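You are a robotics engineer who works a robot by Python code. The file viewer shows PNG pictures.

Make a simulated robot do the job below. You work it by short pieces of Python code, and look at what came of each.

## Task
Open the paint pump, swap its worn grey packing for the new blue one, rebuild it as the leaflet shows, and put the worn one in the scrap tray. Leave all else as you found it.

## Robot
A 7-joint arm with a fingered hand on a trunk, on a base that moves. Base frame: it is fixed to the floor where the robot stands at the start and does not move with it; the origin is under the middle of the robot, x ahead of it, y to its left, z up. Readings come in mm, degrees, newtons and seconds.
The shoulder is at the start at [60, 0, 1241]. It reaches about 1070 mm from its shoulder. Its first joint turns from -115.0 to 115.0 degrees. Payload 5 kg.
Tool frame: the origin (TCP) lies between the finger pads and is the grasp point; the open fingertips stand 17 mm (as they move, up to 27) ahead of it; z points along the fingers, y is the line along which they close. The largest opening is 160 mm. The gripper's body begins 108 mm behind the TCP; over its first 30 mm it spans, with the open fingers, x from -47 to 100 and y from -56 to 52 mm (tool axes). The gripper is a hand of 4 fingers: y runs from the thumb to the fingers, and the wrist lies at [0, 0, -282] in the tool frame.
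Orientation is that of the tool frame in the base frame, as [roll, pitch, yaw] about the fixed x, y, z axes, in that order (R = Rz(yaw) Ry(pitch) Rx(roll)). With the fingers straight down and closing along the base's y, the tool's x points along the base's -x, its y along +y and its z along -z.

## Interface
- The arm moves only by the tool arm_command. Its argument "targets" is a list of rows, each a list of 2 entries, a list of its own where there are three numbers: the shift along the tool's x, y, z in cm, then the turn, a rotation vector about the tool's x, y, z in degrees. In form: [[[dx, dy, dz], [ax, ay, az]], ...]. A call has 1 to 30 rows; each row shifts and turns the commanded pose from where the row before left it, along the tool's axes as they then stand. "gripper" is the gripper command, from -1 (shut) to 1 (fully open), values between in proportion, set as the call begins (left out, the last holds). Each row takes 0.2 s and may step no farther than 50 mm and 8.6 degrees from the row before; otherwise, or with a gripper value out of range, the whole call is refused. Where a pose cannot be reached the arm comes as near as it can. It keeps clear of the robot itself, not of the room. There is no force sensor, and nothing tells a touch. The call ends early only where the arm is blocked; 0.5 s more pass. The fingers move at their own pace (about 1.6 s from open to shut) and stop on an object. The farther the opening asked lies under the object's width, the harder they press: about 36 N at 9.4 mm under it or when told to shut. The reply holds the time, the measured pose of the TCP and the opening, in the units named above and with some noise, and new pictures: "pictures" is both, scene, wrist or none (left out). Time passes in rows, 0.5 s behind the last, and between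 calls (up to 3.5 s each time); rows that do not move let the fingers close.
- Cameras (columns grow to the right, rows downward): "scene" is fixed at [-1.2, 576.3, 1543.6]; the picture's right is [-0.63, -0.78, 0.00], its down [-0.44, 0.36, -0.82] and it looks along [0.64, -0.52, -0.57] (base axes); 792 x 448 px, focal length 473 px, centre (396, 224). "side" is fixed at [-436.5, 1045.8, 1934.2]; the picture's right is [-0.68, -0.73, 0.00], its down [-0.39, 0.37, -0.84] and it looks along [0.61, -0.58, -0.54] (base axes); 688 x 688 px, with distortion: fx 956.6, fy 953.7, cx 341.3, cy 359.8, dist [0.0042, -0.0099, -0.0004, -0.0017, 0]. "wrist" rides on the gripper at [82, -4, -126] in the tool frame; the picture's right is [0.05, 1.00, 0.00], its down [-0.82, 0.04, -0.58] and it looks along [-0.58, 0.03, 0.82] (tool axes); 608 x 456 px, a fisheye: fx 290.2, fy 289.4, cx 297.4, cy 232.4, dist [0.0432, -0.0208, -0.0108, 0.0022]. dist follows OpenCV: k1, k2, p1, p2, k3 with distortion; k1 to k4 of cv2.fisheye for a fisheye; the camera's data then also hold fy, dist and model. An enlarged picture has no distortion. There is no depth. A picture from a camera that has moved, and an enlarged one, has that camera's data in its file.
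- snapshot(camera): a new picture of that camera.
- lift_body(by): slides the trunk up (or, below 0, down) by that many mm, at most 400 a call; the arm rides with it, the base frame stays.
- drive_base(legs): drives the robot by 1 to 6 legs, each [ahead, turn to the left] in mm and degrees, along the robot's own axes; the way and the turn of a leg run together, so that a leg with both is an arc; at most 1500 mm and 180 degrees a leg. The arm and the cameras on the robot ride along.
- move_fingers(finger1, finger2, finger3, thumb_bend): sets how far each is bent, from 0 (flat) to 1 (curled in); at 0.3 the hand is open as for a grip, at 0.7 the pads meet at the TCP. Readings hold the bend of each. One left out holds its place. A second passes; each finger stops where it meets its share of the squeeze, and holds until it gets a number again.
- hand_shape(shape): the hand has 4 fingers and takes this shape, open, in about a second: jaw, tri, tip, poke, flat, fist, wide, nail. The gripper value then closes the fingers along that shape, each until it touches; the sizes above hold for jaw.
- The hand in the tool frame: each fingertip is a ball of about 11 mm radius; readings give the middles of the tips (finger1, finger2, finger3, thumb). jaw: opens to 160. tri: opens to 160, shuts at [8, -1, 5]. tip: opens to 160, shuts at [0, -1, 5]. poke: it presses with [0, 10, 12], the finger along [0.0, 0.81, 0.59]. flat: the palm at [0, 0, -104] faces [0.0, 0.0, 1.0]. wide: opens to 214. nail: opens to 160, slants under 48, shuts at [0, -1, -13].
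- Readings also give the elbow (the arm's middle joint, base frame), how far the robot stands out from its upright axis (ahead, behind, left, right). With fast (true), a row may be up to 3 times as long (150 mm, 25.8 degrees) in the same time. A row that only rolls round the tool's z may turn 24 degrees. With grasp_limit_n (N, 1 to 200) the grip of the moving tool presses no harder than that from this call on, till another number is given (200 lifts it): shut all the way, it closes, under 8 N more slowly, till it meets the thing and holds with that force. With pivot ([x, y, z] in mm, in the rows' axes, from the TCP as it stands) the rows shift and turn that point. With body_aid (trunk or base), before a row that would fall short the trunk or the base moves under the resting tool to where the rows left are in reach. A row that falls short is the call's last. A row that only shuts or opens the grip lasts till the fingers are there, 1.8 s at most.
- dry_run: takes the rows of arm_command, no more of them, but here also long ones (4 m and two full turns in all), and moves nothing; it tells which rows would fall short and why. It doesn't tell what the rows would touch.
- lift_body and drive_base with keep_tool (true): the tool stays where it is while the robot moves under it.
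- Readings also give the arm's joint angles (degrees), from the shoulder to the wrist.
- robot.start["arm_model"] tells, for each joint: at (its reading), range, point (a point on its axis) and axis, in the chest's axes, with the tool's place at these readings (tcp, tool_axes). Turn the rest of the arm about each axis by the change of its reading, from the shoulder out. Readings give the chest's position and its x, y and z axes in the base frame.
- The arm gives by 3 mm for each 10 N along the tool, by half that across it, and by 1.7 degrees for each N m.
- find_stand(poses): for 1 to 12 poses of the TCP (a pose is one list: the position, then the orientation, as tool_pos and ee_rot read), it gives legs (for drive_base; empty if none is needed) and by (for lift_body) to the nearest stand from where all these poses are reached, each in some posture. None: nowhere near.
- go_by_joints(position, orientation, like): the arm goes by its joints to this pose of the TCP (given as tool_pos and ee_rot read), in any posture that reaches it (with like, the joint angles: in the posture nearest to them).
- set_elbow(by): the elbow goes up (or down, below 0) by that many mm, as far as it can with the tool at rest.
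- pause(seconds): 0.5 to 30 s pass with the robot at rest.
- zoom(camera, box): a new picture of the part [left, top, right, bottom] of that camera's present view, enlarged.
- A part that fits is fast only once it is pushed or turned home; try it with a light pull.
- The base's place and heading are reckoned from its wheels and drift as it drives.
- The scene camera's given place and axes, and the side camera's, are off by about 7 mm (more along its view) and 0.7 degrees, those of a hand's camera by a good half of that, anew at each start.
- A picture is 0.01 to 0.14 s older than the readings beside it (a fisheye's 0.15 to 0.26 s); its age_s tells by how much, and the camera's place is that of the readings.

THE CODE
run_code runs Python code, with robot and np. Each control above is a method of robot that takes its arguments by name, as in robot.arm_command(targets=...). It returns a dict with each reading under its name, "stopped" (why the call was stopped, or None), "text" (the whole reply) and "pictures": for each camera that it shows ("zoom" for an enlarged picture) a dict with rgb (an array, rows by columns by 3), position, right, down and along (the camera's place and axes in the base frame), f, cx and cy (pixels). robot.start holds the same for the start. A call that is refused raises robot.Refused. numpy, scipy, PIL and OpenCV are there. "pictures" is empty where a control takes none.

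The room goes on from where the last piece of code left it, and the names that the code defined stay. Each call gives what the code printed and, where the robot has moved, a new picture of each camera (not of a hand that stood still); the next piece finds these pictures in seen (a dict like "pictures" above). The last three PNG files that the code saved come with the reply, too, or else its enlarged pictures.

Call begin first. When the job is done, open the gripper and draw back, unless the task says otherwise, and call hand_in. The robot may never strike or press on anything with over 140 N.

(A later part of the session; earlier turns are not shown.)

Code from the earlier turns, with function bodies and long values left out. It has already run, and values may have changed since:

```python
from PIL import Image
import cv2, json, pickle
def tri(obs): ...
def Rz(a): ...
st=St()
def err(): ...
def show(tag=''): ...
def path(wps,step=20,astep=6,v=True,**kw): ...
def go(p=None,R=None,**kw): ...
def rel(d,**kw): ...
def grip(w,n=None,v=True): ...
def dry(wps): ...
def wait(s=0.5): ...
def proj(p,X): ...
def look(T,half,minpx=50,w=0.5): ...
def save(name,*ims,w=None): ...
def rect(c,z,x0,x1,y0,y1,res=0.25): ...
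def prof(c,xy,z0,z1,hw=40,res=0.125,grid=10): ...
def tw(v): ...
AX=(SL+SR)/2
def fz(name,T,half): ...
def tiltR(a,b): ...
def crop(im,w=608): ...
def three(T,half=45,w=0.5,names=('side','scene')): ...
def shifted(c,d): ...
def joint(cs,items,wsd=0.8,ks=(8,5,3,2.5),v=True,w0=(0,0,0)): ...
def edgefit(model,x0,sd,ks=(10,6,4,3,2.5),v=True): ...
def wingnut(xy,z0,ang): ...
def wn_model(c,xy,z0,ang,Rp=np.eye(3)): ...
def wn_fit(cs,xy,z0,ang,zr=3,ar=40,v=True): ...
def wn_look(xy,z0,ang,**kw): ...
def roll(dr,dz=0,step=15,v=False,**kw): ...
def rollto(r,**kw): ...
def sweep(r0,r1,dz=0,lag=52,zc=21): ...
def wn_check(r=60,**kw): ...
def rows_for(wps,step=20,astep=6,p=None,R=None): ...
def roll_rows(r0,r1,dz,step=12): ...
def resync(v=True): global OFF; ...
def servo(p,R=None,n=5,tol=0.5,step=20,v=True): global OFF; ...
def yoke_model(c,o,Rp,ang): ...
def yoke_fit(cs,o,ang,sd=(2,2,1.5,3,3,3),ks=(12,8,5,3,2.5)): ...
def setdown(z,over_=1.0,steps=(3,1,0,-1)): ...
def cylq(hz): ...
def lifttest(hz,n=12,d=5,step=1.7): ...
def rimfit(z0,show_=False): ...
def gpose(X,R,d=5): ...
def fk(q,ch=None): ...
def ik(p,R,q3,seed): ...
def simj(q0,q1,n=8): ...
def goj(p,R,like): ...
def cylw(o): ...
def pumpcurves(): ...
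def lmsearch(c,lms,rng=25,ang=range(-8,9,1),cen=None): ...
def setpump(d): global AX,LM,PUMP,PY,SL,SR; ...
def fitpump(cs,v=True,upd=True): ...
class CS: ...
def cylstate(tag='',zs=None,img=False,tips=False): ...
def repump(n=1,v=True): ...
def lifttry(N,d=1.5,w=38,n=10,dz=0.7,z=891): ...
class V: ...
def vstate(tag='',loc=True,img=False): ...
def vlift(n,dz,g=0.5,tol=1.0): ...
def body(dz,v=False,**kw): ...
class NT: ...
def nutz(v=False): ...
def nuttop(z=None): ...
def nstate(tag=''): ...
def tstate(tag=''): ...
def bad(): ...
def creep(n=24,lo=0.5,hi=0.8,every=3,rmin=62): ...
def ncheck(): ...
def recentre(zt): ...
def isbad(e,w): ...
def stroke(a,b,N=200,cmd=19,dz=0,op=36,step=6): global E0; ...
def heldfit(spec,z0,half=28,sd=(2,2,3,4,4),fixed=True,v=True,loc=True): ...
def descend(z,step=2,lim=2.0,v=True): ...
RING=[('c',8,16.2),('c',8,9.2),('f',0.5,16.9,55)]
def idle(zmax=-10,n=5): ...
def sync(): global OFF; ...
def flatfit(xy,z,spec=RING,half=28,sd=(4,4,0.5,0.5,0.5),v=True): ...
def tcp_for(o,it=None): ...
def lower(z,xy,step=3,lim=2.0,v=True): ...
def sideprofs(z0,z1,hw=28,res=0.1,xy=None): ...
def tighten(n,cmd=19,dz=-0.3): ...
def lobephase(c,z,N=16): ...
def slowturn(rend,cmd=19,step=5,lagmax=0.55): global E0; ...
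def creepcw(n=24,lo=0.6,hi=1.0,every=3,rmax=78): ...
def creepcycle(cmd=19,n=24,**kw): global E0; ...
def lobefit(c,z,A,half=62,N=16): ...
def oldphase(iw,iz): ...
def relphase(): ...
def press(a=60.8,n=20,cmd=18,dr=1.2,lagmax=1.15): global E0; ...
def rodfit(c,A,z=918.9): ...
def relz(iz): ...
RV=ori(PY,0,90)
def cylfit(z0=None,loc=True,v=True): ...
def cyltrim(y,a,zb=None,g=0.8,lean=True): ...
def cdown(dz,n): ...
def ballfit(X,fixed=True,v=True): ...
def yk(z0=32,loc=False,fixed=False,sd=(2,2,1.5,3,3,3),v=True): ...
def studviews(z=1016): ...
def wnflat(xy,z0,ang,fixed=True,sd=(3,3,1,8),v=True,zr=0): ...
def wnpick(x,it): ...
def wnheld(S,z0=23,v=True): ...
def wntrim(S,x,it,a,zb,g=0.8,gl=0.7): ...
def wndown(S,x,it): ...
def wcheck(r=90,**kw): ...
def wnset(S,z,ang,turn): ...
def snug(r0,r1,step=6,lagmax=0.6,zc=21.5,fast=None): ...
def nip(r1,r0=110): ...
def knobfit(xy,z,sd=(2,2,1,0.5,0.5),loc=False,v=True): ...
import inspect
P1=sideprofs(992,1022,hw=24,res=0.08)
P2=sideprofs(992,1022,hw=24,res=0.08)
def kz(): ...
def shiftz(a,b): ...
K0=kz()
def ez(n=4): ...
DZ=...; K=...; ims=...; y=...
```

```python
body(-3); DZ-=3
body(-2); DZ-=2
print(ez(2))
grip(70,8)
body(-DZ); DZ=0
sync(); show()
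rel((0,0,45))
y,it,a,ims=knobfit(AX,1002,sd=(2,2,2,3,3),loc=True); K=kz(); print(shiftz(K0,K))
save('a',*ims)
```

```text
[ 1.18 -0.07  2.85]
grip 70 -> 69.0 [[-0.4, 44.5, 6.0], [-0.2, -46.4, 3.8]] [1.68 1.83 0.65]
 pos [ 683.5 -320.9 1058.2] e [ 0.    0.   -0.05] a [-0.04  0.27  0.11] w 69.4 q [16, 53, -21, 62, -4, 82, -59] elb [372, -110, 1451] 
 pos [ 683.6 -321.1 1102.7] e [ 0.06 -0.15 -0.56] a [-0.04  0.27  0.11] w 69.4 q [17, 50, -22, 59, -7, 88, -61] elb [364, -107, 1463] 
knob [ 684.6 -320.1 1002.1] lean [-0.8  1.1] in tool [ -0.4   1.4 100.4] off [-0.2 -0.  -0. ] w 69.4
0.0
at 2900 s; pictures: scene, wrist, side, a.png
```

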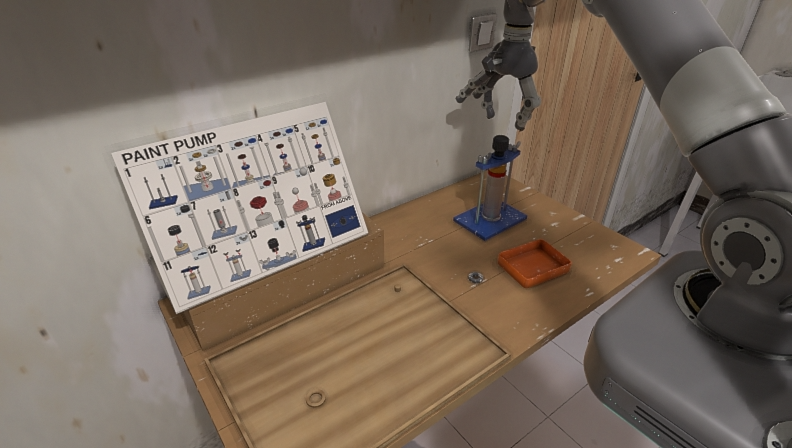

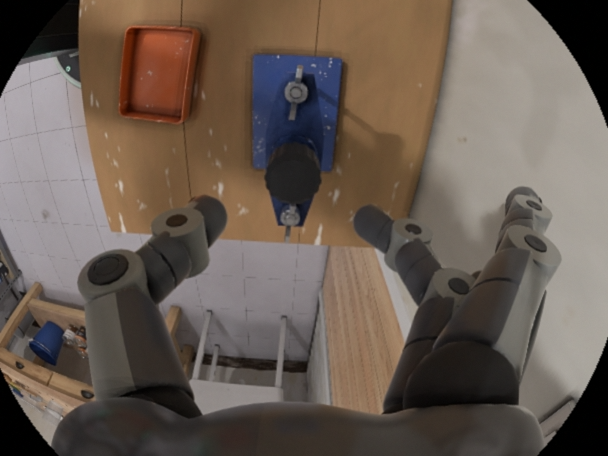

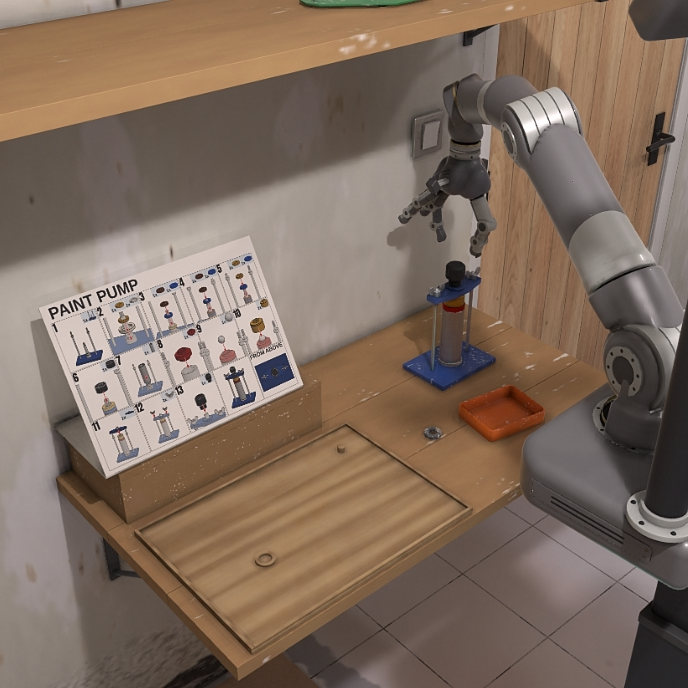

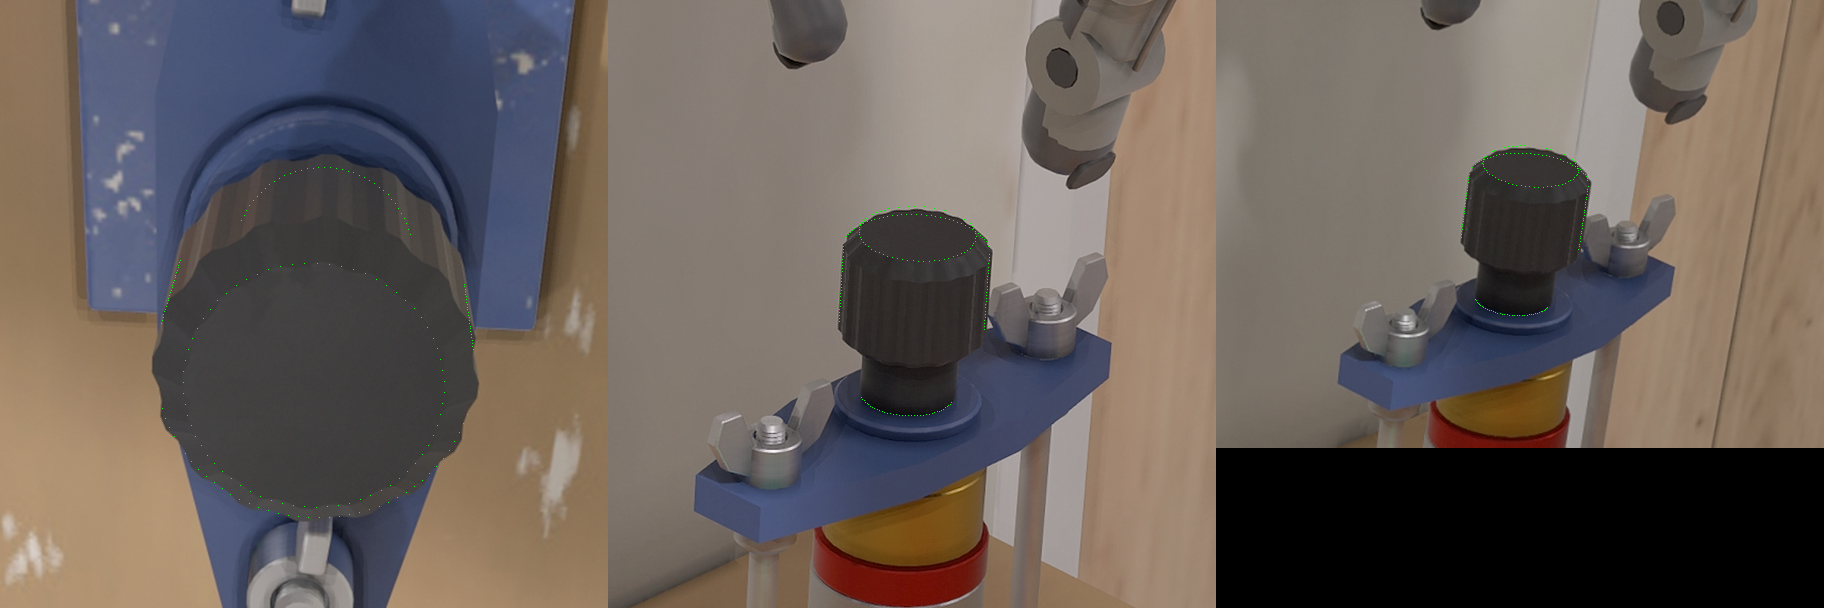

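```python
print(np.round(RV,2), RING)
wps=[((570,-280,1100),RV),((535,-130,1000),RV),((541,-109,880),RV)]
try: dry(wps)
except Exception as e: print(e)
```

```text
[[ 0.02  1.    0.  ]
 [ 1.   -0.02  0.  ]
 [ 0.    0.   -1.  ]] [('c', 8, 16.2), ('c', 8, 9.2), ('f', 0.5, 16.9, 55)]
every row is in reach
fingertips at the last pose, as now bent (base frame): [[667.0, -81.0, 894.0], [586.0, -110.0, 873.0], [665.0, -141.0, 894.0], [495.0, -107.0, 875.0]]
at 2900 s; pictures: scene, wrist, side
```

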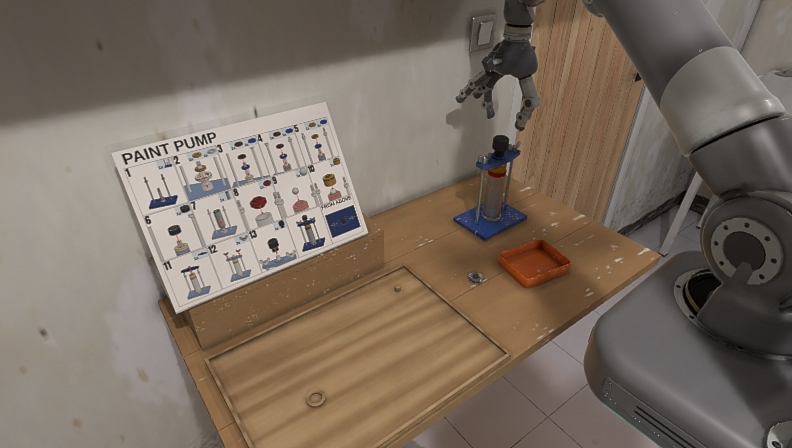

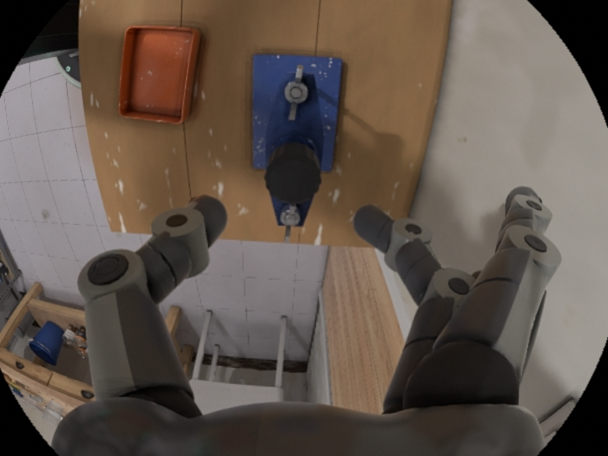

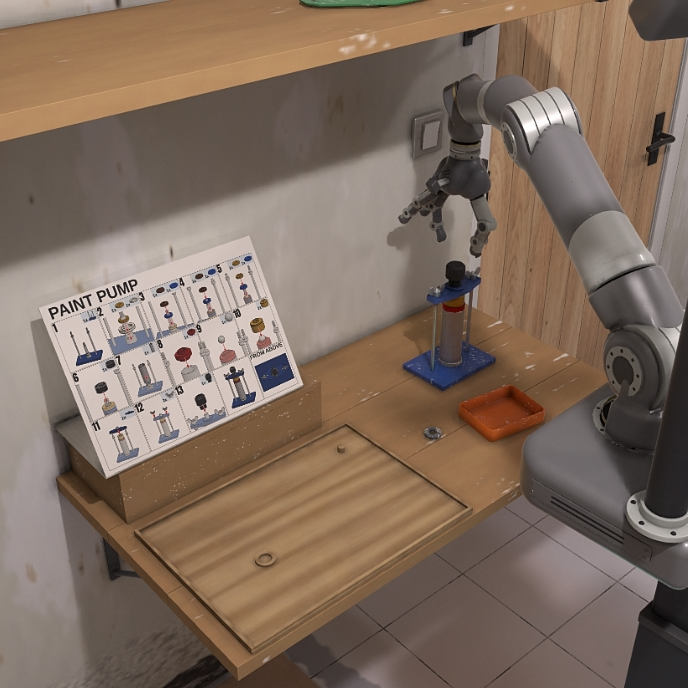

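```python
path(wps)
st.r=robot.hand_shape(shape='nail'); grip(46,5)
go((541,-109,845),RV,step=12)
yy,it,ims=flatfit((541.2,-109),800.3)
save('a',*ims)
```

```text
pos [ 541.4 -108.   878.2] e [ 0.37  1.02 -1.84] a [-0.1  0.1 -0.1] w 69.5 q [1, 44, -14, 112, 14, 30, -38] elb [358, -14, 1495] 
grip 46 -> 47.4 [[1.5, 33.6, -12.0], [0.4, -35.7, -13.2]] [ 0.17  1.22 -1.64]
 pos [ 540.3 -109.7  843.5] e [-0.73 -0.68 -1.54] a [-0.1  0.1 -0.1] w 47.4 q [2, 49, -13, 111, 18, 27, -39] elb [374, -15, 1472] 
part [ 541.1 -109.1  800.2    0.2   -0. ] in tool [-0.4 -0.5 43.4] wrist off [1.1 1.1 0.1] w 47.4
at 2911 s; pictures: scene, wrist, side, a.png
```

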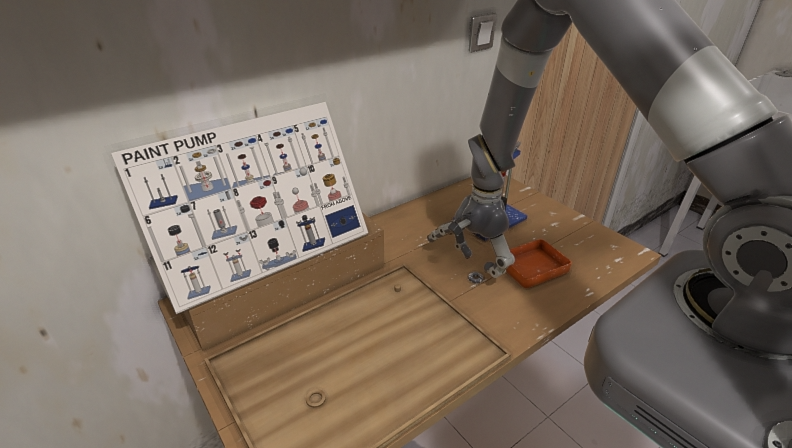

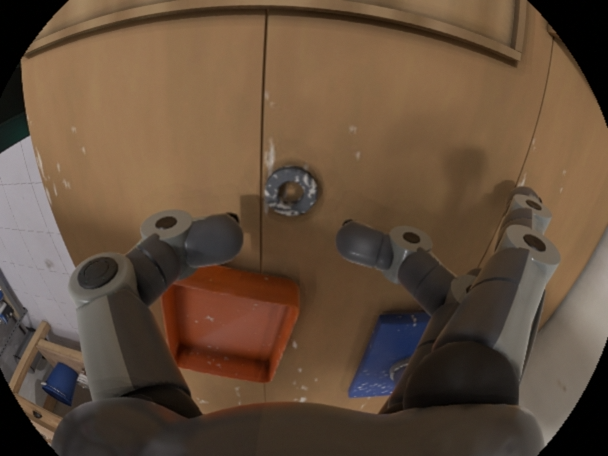

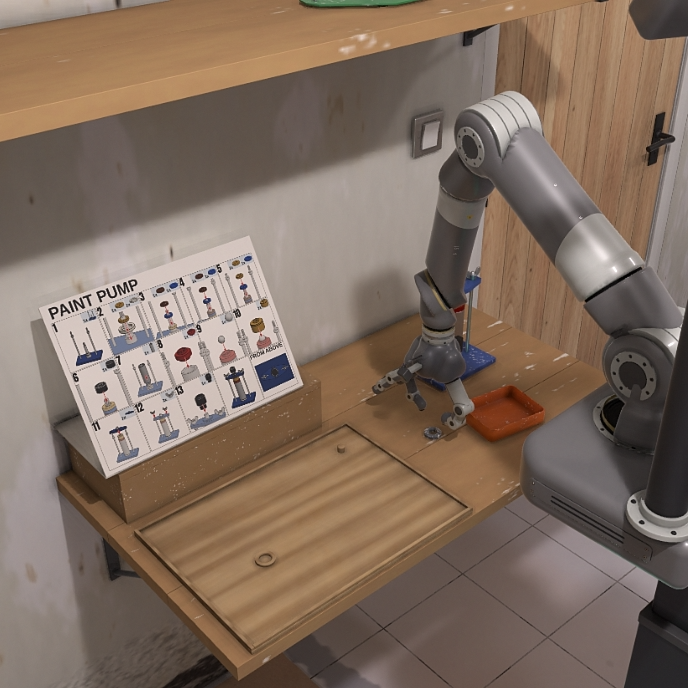

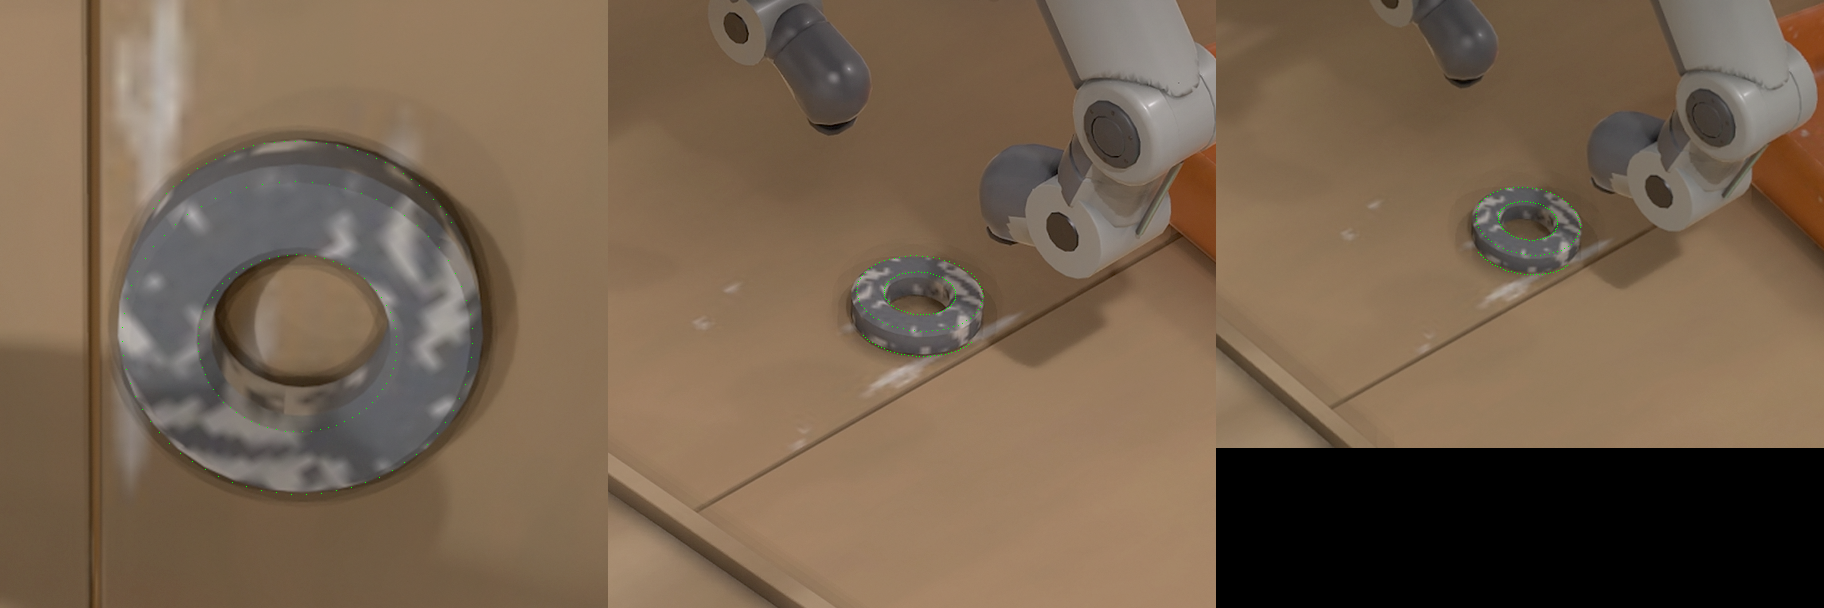

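```python
def ctr(it,zt):
    d=st.R@np.array([it[0]-0.5,it[1]+1,it[2]-zt]); rel(d,step=8,v=False)
ctr(it,14); yy,it,ims=flatfit(yy[:2],800.3); print(err())
ctr(it,4); yy,it,ims=flatfit(yy[:2],800.3); print(err())
ctr(it,0.5); yy,it,ims=flatfit(yy[:2],800.3); print(err())
save('a',*ims); print(st.r['fingertips'])
```

```text
part [ 541.1 -108.9  800.2    0.2    0. ] in tool [ 0.6 -0.2 15.5] wrist off [0.3 0.2 0. ] w 47.4
(array([-0.4 ,  0.13,  0.06]), array([-0.1,  0. , -0.1]))
part [ 541.  -108.8  800.3    0.2    0.1] in tool [ 1.  -2.   3.9] wrist off [1.5 0.3 0.6] w 47.4
(array([-0.71, -0.35, -0.54]), array([-0.1,  0. , -0.1]))
part [ 541.1 -108.9  800.2    0.2   -0. ] in tool [ 0.7 -1.4  0.7] wrist off [ 0.7  0.6 -0. ] w 47.4
(array([ 0.38, -0.97,  0.26]), array([-0.1,  0. , -0.1]))
[[29.5, 125.0, -14.4], [1.5, 33.6, -12.0], [-30.4, 121.7, -11.4], [0.7, -35.0, -14.0]]
at 2915 s; pictures: scene, wrist, side, a.png
```

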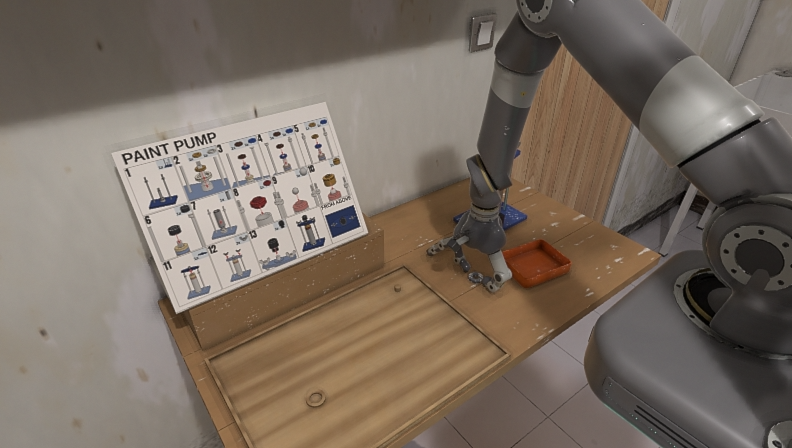

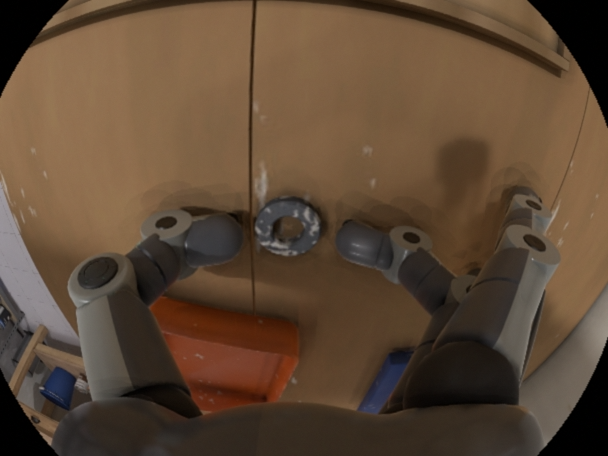

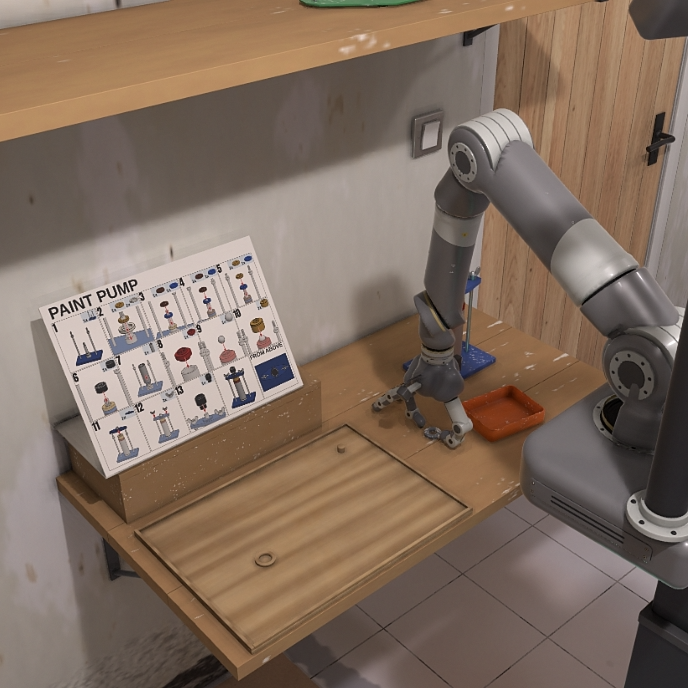

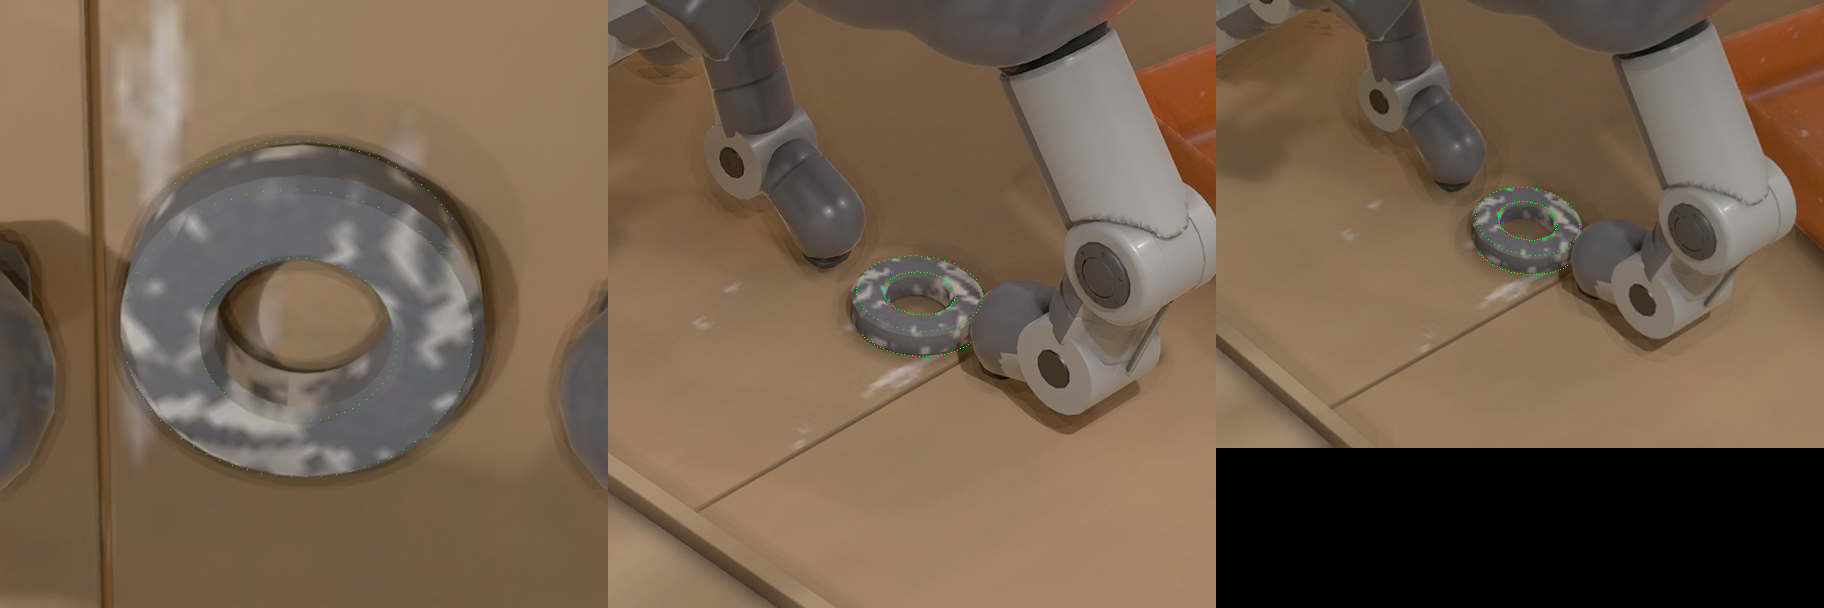

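```python
rel((0,0,-2),v=False); print(err(), st.r['fingertips'])
grip(0,5); print(st.r['fingertips'])
rel((0,0,8),step=8,v=False); print(st.r['width'])
rel((0,0,8),step=8,v=False); print(st.r['width'])
yy,it,ims=heldfit(RING,3.8,loc=False)
save('a',*ims); print(st.r['fingertips'])
```

```text
(array([ 0.58,  0.73, -0.64]), array([-0.1,  0. , -0.1])) [[29.5, 125.0, -14.4], [1.5, 33.6, -12.0], [-30.4, 121.7, -11.4], [0.7, -35.0, -14.0]]
grip 0 -> 25.1 [[0.7, 20.8, -12.4], [-0.6, -26.7, -14.2]] [2.08 0.73 3.16]
[[30.8, 115.8, -8.3], [0.7, 20.8, -12.4], [-30.0, 115.6, -7.1], [-0.6, -26.7, -14.2]]
24.2
24.2
part [ 540.  -108.8  813.1    4.9    0.5] in tool [ 0.8 -0.6  2.6] wrist off [-0.3 -1.8  1.2] w 24.2
[[29.6, 99.5, 2.2], [0.7, 20.8, -12.4], [-29.8, 99.8, 1.7], [-0.6, -26.7, -14.2]]
at 2919 s; pictures: scene, wrist, side, a.png
```

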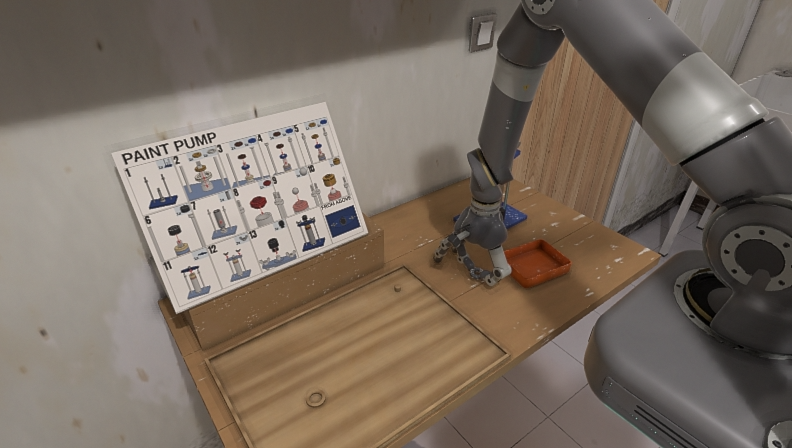

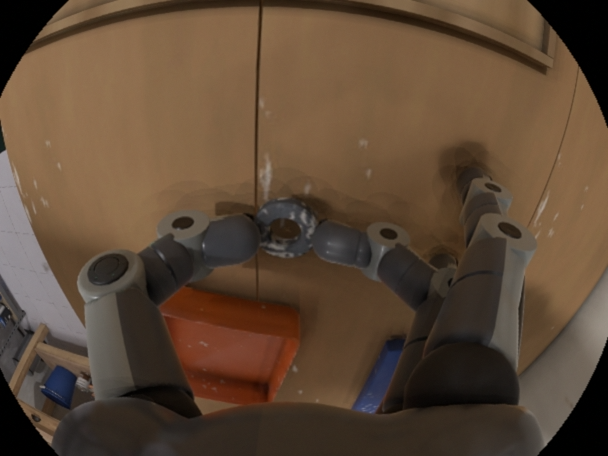

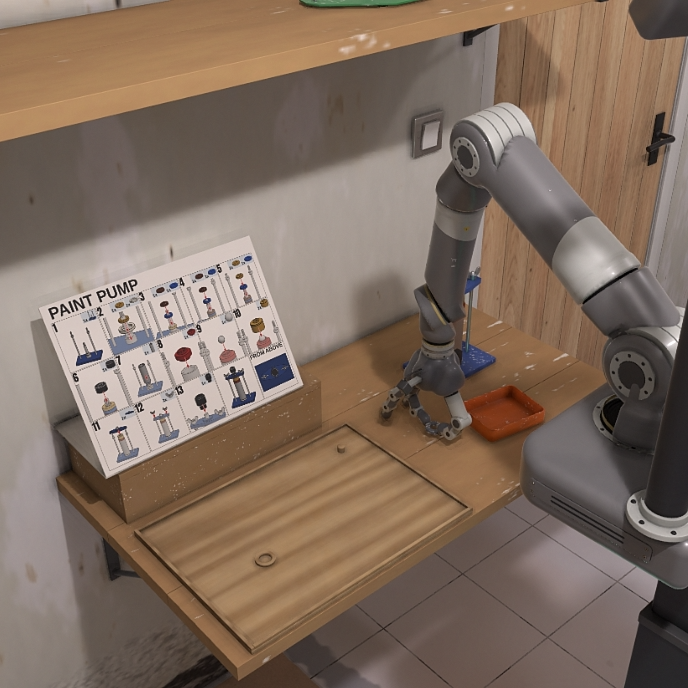

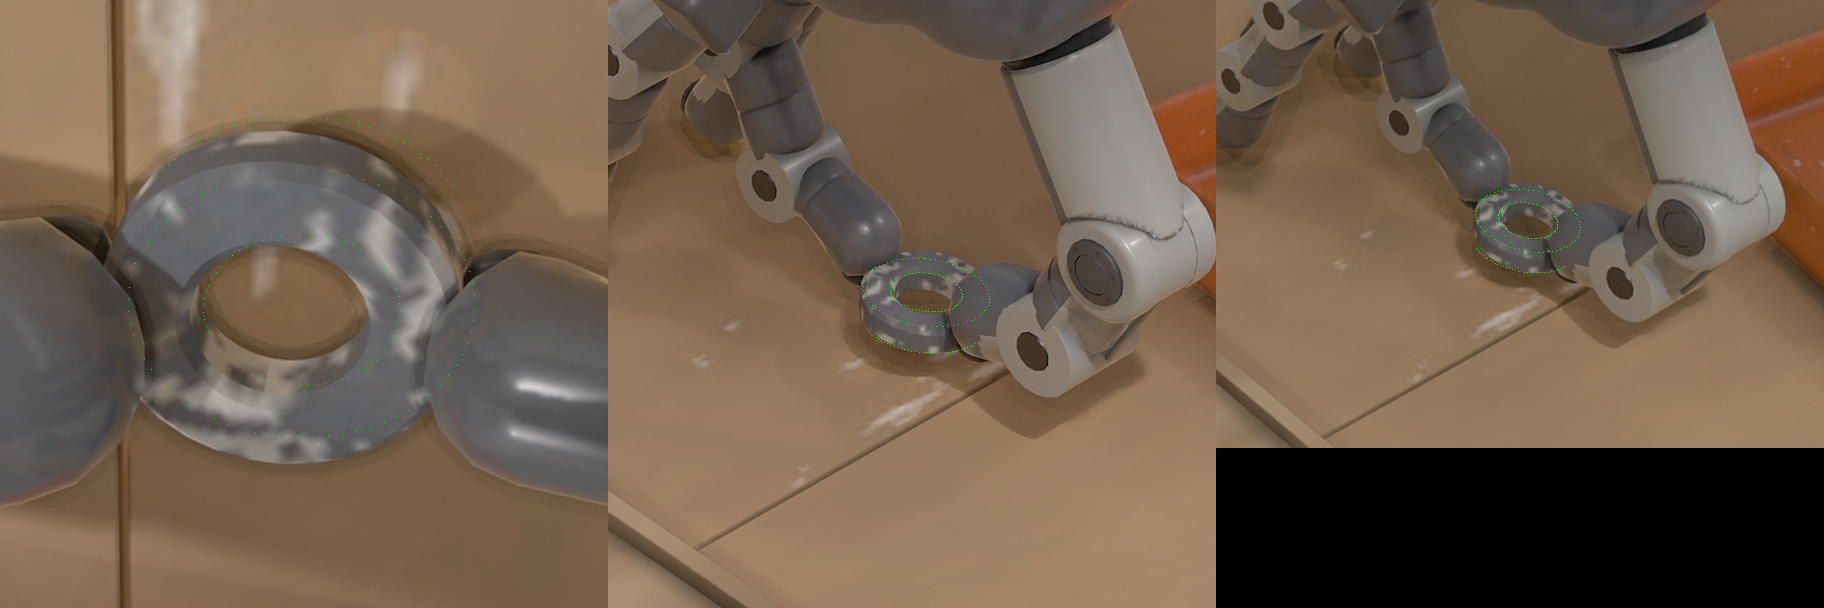

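```python
rel((0,0,48),step=8,v=False); idle(); print(st.r['width'])
go((488,-250,868),RV,step=12)
c=look(tw((0,0,10)),100)
save('a',c,fz('side',(484,-253,830),90))
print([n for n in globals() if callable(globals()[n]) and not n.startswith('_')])
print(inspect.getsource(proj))
```

```text
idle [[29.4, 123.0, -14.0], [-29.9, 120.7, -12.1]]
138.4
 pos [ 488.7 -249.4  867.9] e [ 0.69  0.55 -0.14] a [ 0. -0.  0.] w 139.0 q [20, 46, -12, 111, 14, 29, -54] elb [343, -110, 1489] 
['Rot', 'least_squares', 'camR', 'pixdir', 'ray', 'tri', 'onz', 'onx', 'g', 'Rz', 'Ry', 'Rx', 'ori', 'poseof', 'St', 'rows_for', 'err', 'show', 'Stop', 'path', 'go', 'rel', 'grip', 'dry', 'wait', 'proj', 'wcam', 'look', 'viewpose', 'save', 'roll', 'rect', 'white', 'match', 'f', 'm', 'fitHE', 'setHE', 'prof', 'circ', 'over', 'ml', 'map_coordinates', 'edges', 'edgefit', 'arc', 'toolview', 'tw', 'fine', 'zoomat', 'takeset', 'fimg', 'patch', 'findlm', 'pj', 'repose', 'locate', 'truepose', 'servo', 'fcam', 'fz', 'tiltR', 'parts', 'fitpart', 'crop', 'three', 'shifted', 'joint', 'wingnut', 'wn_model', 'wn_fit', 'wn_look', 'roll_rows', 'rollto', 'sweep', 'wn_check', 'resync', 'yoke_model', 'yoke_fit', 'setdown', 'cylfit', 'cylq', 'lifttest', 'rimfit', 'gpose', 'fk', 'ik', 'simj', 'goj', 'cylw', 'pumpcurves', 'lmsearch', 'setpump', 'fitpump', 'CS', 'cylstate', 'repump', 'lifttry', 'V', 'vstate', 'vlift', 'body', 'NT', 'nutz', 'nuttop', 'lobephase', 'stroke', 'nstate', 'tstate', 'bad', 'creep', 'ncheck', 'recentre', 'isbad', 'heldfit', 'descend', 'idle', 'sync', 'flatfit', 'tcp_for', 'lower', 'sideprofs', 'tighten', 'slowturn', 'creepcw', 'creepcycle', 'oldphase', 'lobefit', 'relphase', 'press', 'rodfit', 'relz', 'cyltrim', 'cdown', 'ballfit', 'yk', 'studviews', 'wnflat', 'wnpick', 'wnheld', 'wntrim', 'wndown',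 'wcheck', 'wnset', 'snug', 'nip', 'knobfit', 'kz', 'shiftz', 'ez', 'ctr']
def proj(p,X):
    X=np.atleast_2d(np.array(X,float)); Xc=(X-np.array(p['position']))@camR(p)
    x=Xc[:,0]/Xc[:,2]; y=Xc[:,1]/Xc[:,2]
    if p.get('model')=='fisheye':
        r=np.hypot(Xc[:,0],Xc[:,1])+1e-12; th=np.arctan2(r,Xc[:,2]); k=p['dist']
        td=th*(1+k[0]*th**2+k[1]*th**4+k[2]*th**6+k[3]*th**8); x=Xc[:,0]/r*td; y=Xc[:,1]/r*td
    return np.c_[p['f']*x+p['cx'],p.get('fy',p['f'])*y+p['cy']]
at 2927 s; pictures: scene, wrist, side, a.png
```

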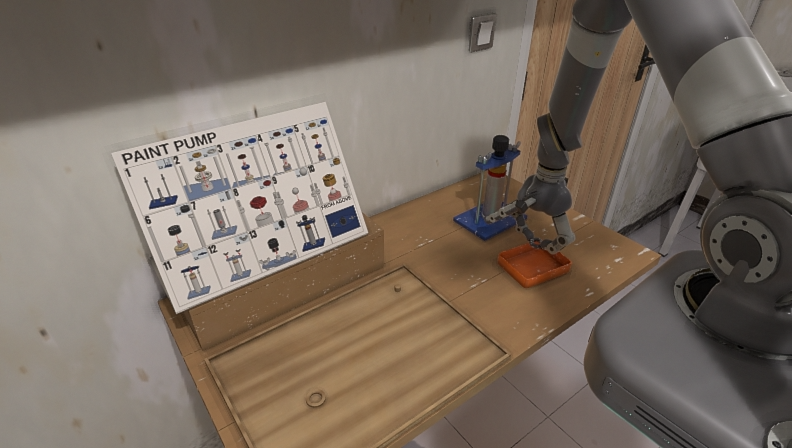

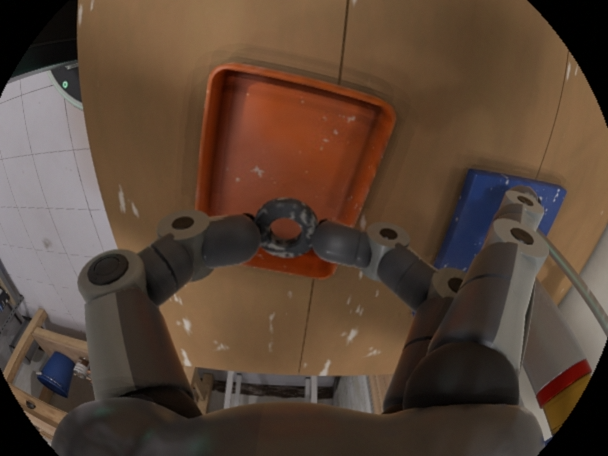

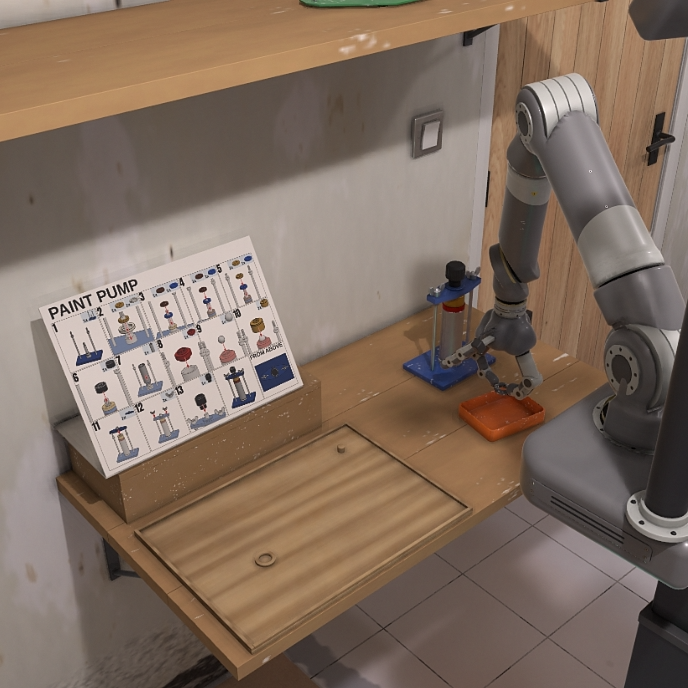

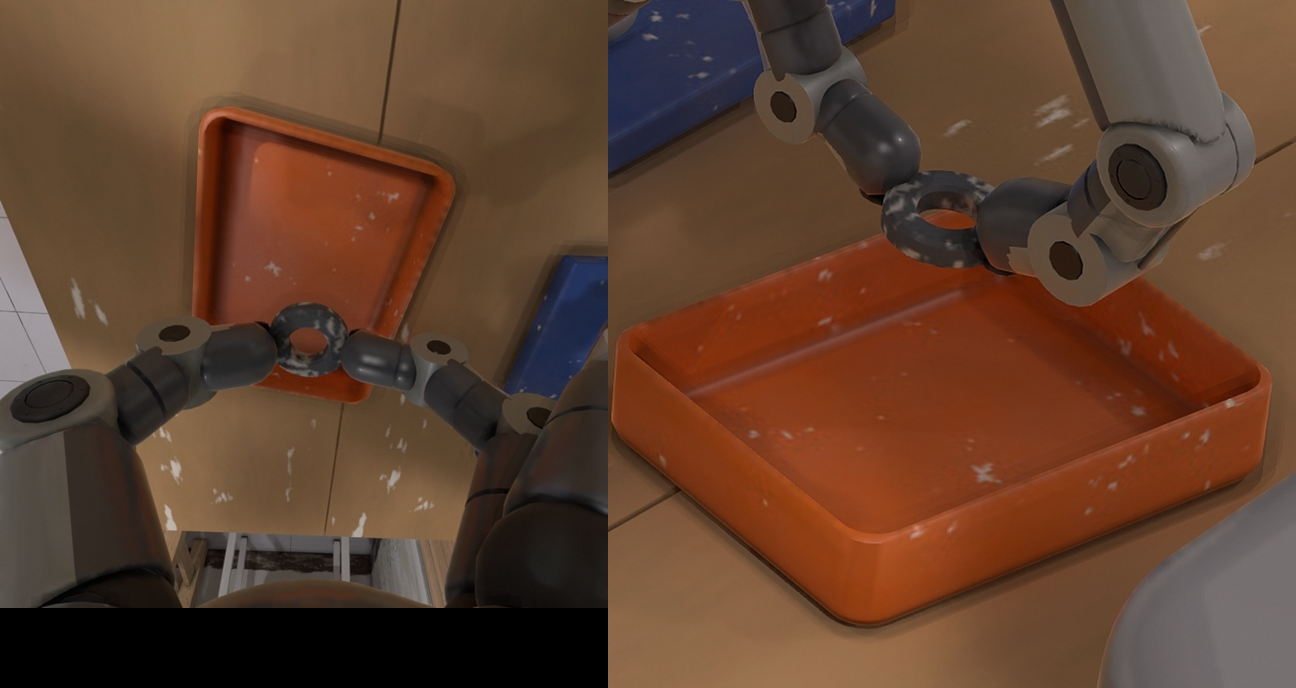

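```python
cs=fz('side',(484,-253,830),90)
p,R=c['tp'],c['tR']
def T2(a,b):
    o=tri([(c,*a),(cs,*b)]) if False else None
    from numpy.linalg import lstsq
    A=[];B=[]
    for cam,uv in ((c,a),(cs,b)):
        d=np.array(cam['along'])+np.array(cam['right'])*(uv[0]-cam['cx'])/cam['f']+np.array(cam['down'])*(uv[1]-cam['cy'])/cam.get('fy',cam['f']); d/=np.linalg.norm(d)
        M=np.eye(3)-np.outer(d,d); A.append(M); B.append(M@np.array(cam['position']))
    return lstsq(np.vstack(A),np.hstack(B),rcond=None)[0]
for nm,a,b in (('thumb DIP',(174,333),(1065-608,258)),('f2 DIP',(438,347),(784-608,107)),('thumb PIP',(44,398),(1137-608,177))):
    X=T2(a,b); print(nm,np.round(R.T@(X-p),1))
for nm,a,b in (('near-left',(212,113),(865-608,540)),('far-left',(447,176),(622-608,335))):
    print(nm,np.round(T2(a,b),1))
save('a',rect(c,(484,-253),90,825) if False else c['rgb'])
```

```text
thumb DIP [ 13.4 -49.6 -21.6]
f2 DIP [  9.9  46.6 -18.9]
thumb PIP [ 16.2 -70.5 -58.5]
near-left [ 447.1 -171.6  829. ]
far-left [ 543.5 -190.5  833.9]
at 2927 s; pictures: a.png
```

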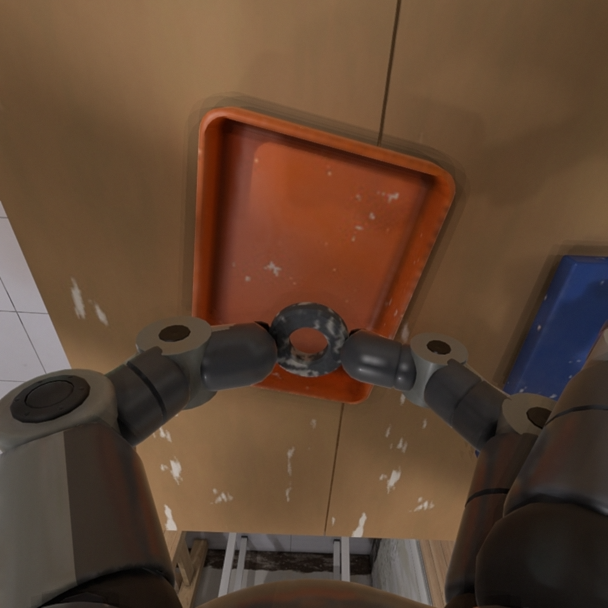

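```python
go((485,-248,836),RV,step=8)
c=look(tw((0,0,10)),100); cs=fz('side',(484,-253,825),90); cn=fz('scene',(484,-253,825),90)
ims=[]
for cam in (c,cs,cn):
    im=rect(cam,828,400,570,-340,-150,res=0.33)[::-1,::-1].copy()
    for x in range(400,570,20):
        j=int((570-x)/0.33); cv2.line(im,(0,j),(im.shape[1],j),(0,200,0),1); cv2.putText(im,str(x),(2,j-2),0,0.4,(255,255,0),1)
    for yv in range(-340,-150,20):
        i=int((-150-yv)/0.33); cv2.line(im,(i,0),(i,im.shape[0]),(0,200,0),1); cv2.putText(im,str(yv),(i-15,12),0,0.4,(255,255,0),1)
    ims.append(im)
save('a',*ims); save('b',cs,cn)
```

```text
pos [ 485.2 -247.7  835.9] e [ 0.25  0.28 -0.14] a [-0.1  0.   0. ] w 139.0 q [21, 49, -11, 111, 16, 25, -54] elb [355, -122, 1467]
at 2929 s; pictures: scene, wrist, side, a.png, b.png
```

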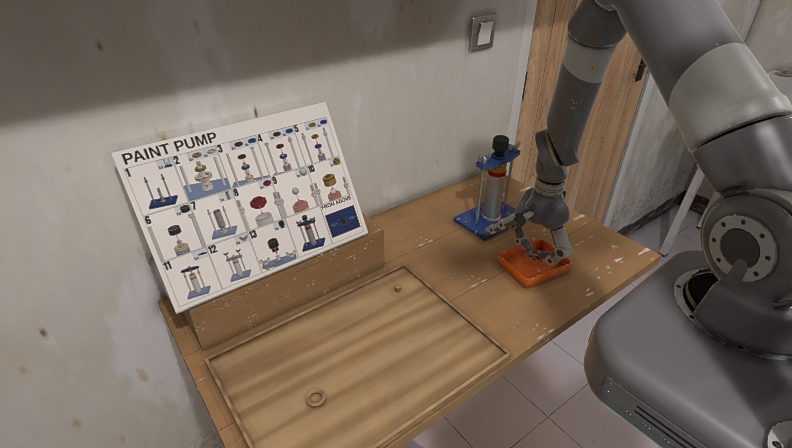

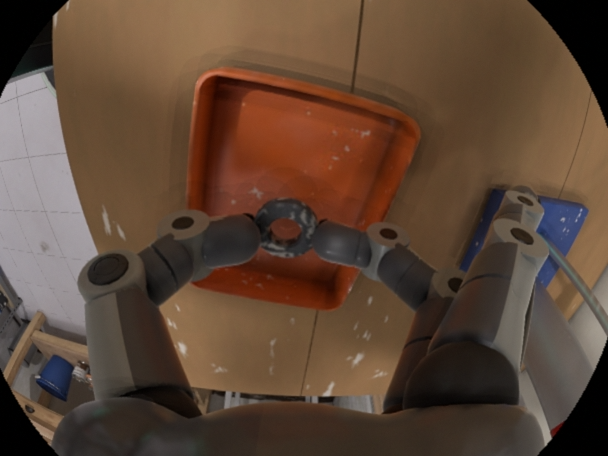

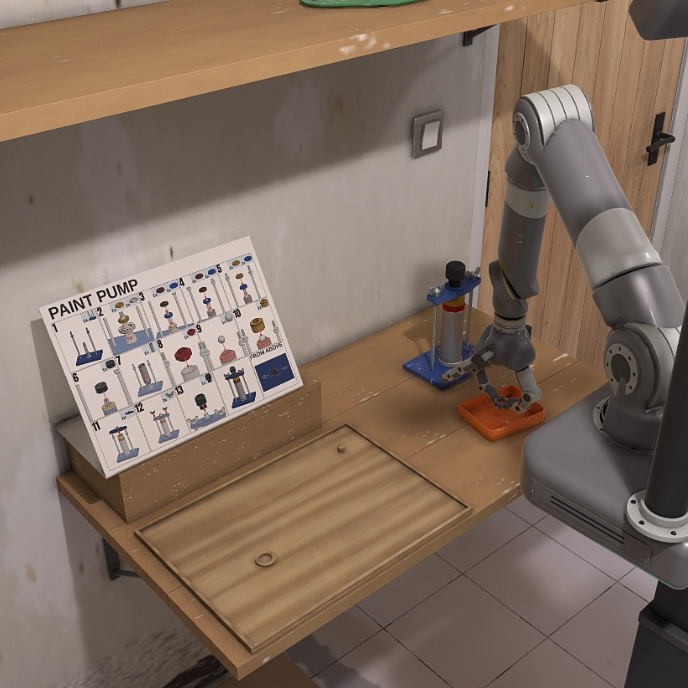

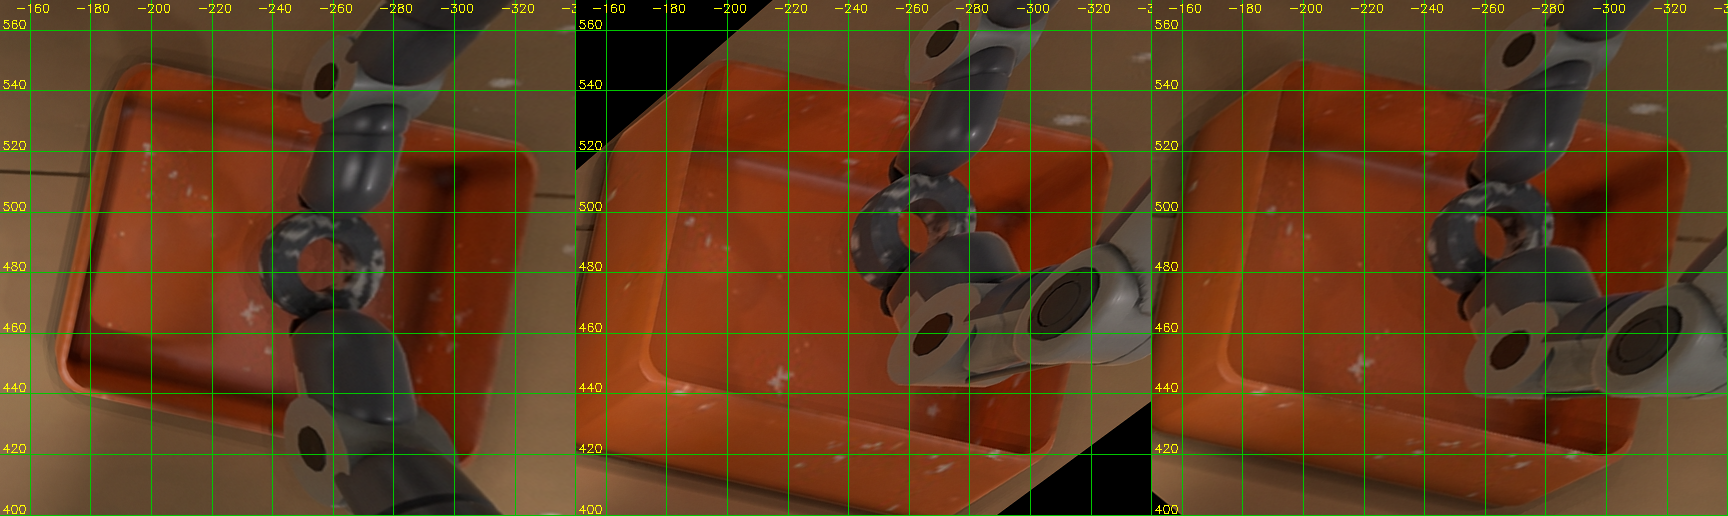

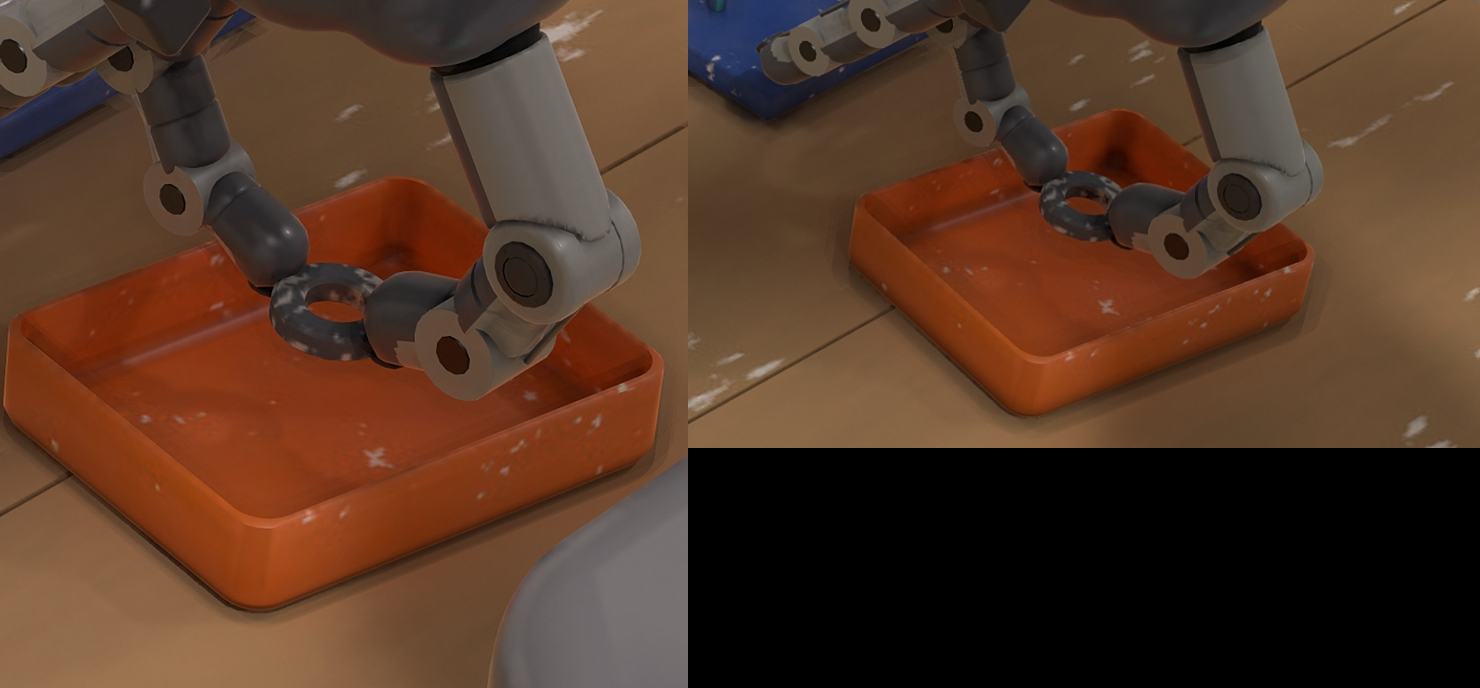

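```python
rel((0,0,8),v=False)
RT=Rz(48)@RV; TC=np.array([483.3,-248.3]); pT=np.r_[TC+2.5*RT[:2,1],844]
dry([(pT,RT),(pT-[0,0,38],RT)])
go(pT,RT,step=8,astep=4)
go(np.r_[pT[:2],826],RT,step=8)
c=look(tw((0,0,5)),90); cs=fz('side',(484,-250,825),90); cn=fz('scene',(484,-250,825),90)
save('a',c,cs); save('b',cn)
```

```text
every row is in reach
fingertips at the last pose, as now bent (base frame): [[549.0, -135.0, 819.0], [500.0, -231.0, 817.0], [591.0, -178.0, 818.0], [467.0, -266.0, 819.0]]
 pos [ 485.6 -246.1  843.8] e [ 0.53  0.39 -0.24] a [-0.21 -0.08 -0.2 ] w 139.0 q [29, 48, -1, 111, -4, 24, -84] elb [333, -151, 1479] 
 pos [ 486.3 -247.1  825.6] e [ 1.23 -0.61 -0.44] a [-0.14 -0.    0.2 ] w 139.0 q [29, 50, -1, 110, -4, 23, -84] elb [343, -158, 1466]
at 2934 s; pictures: scene, wrist, side, a.png, b.png
```

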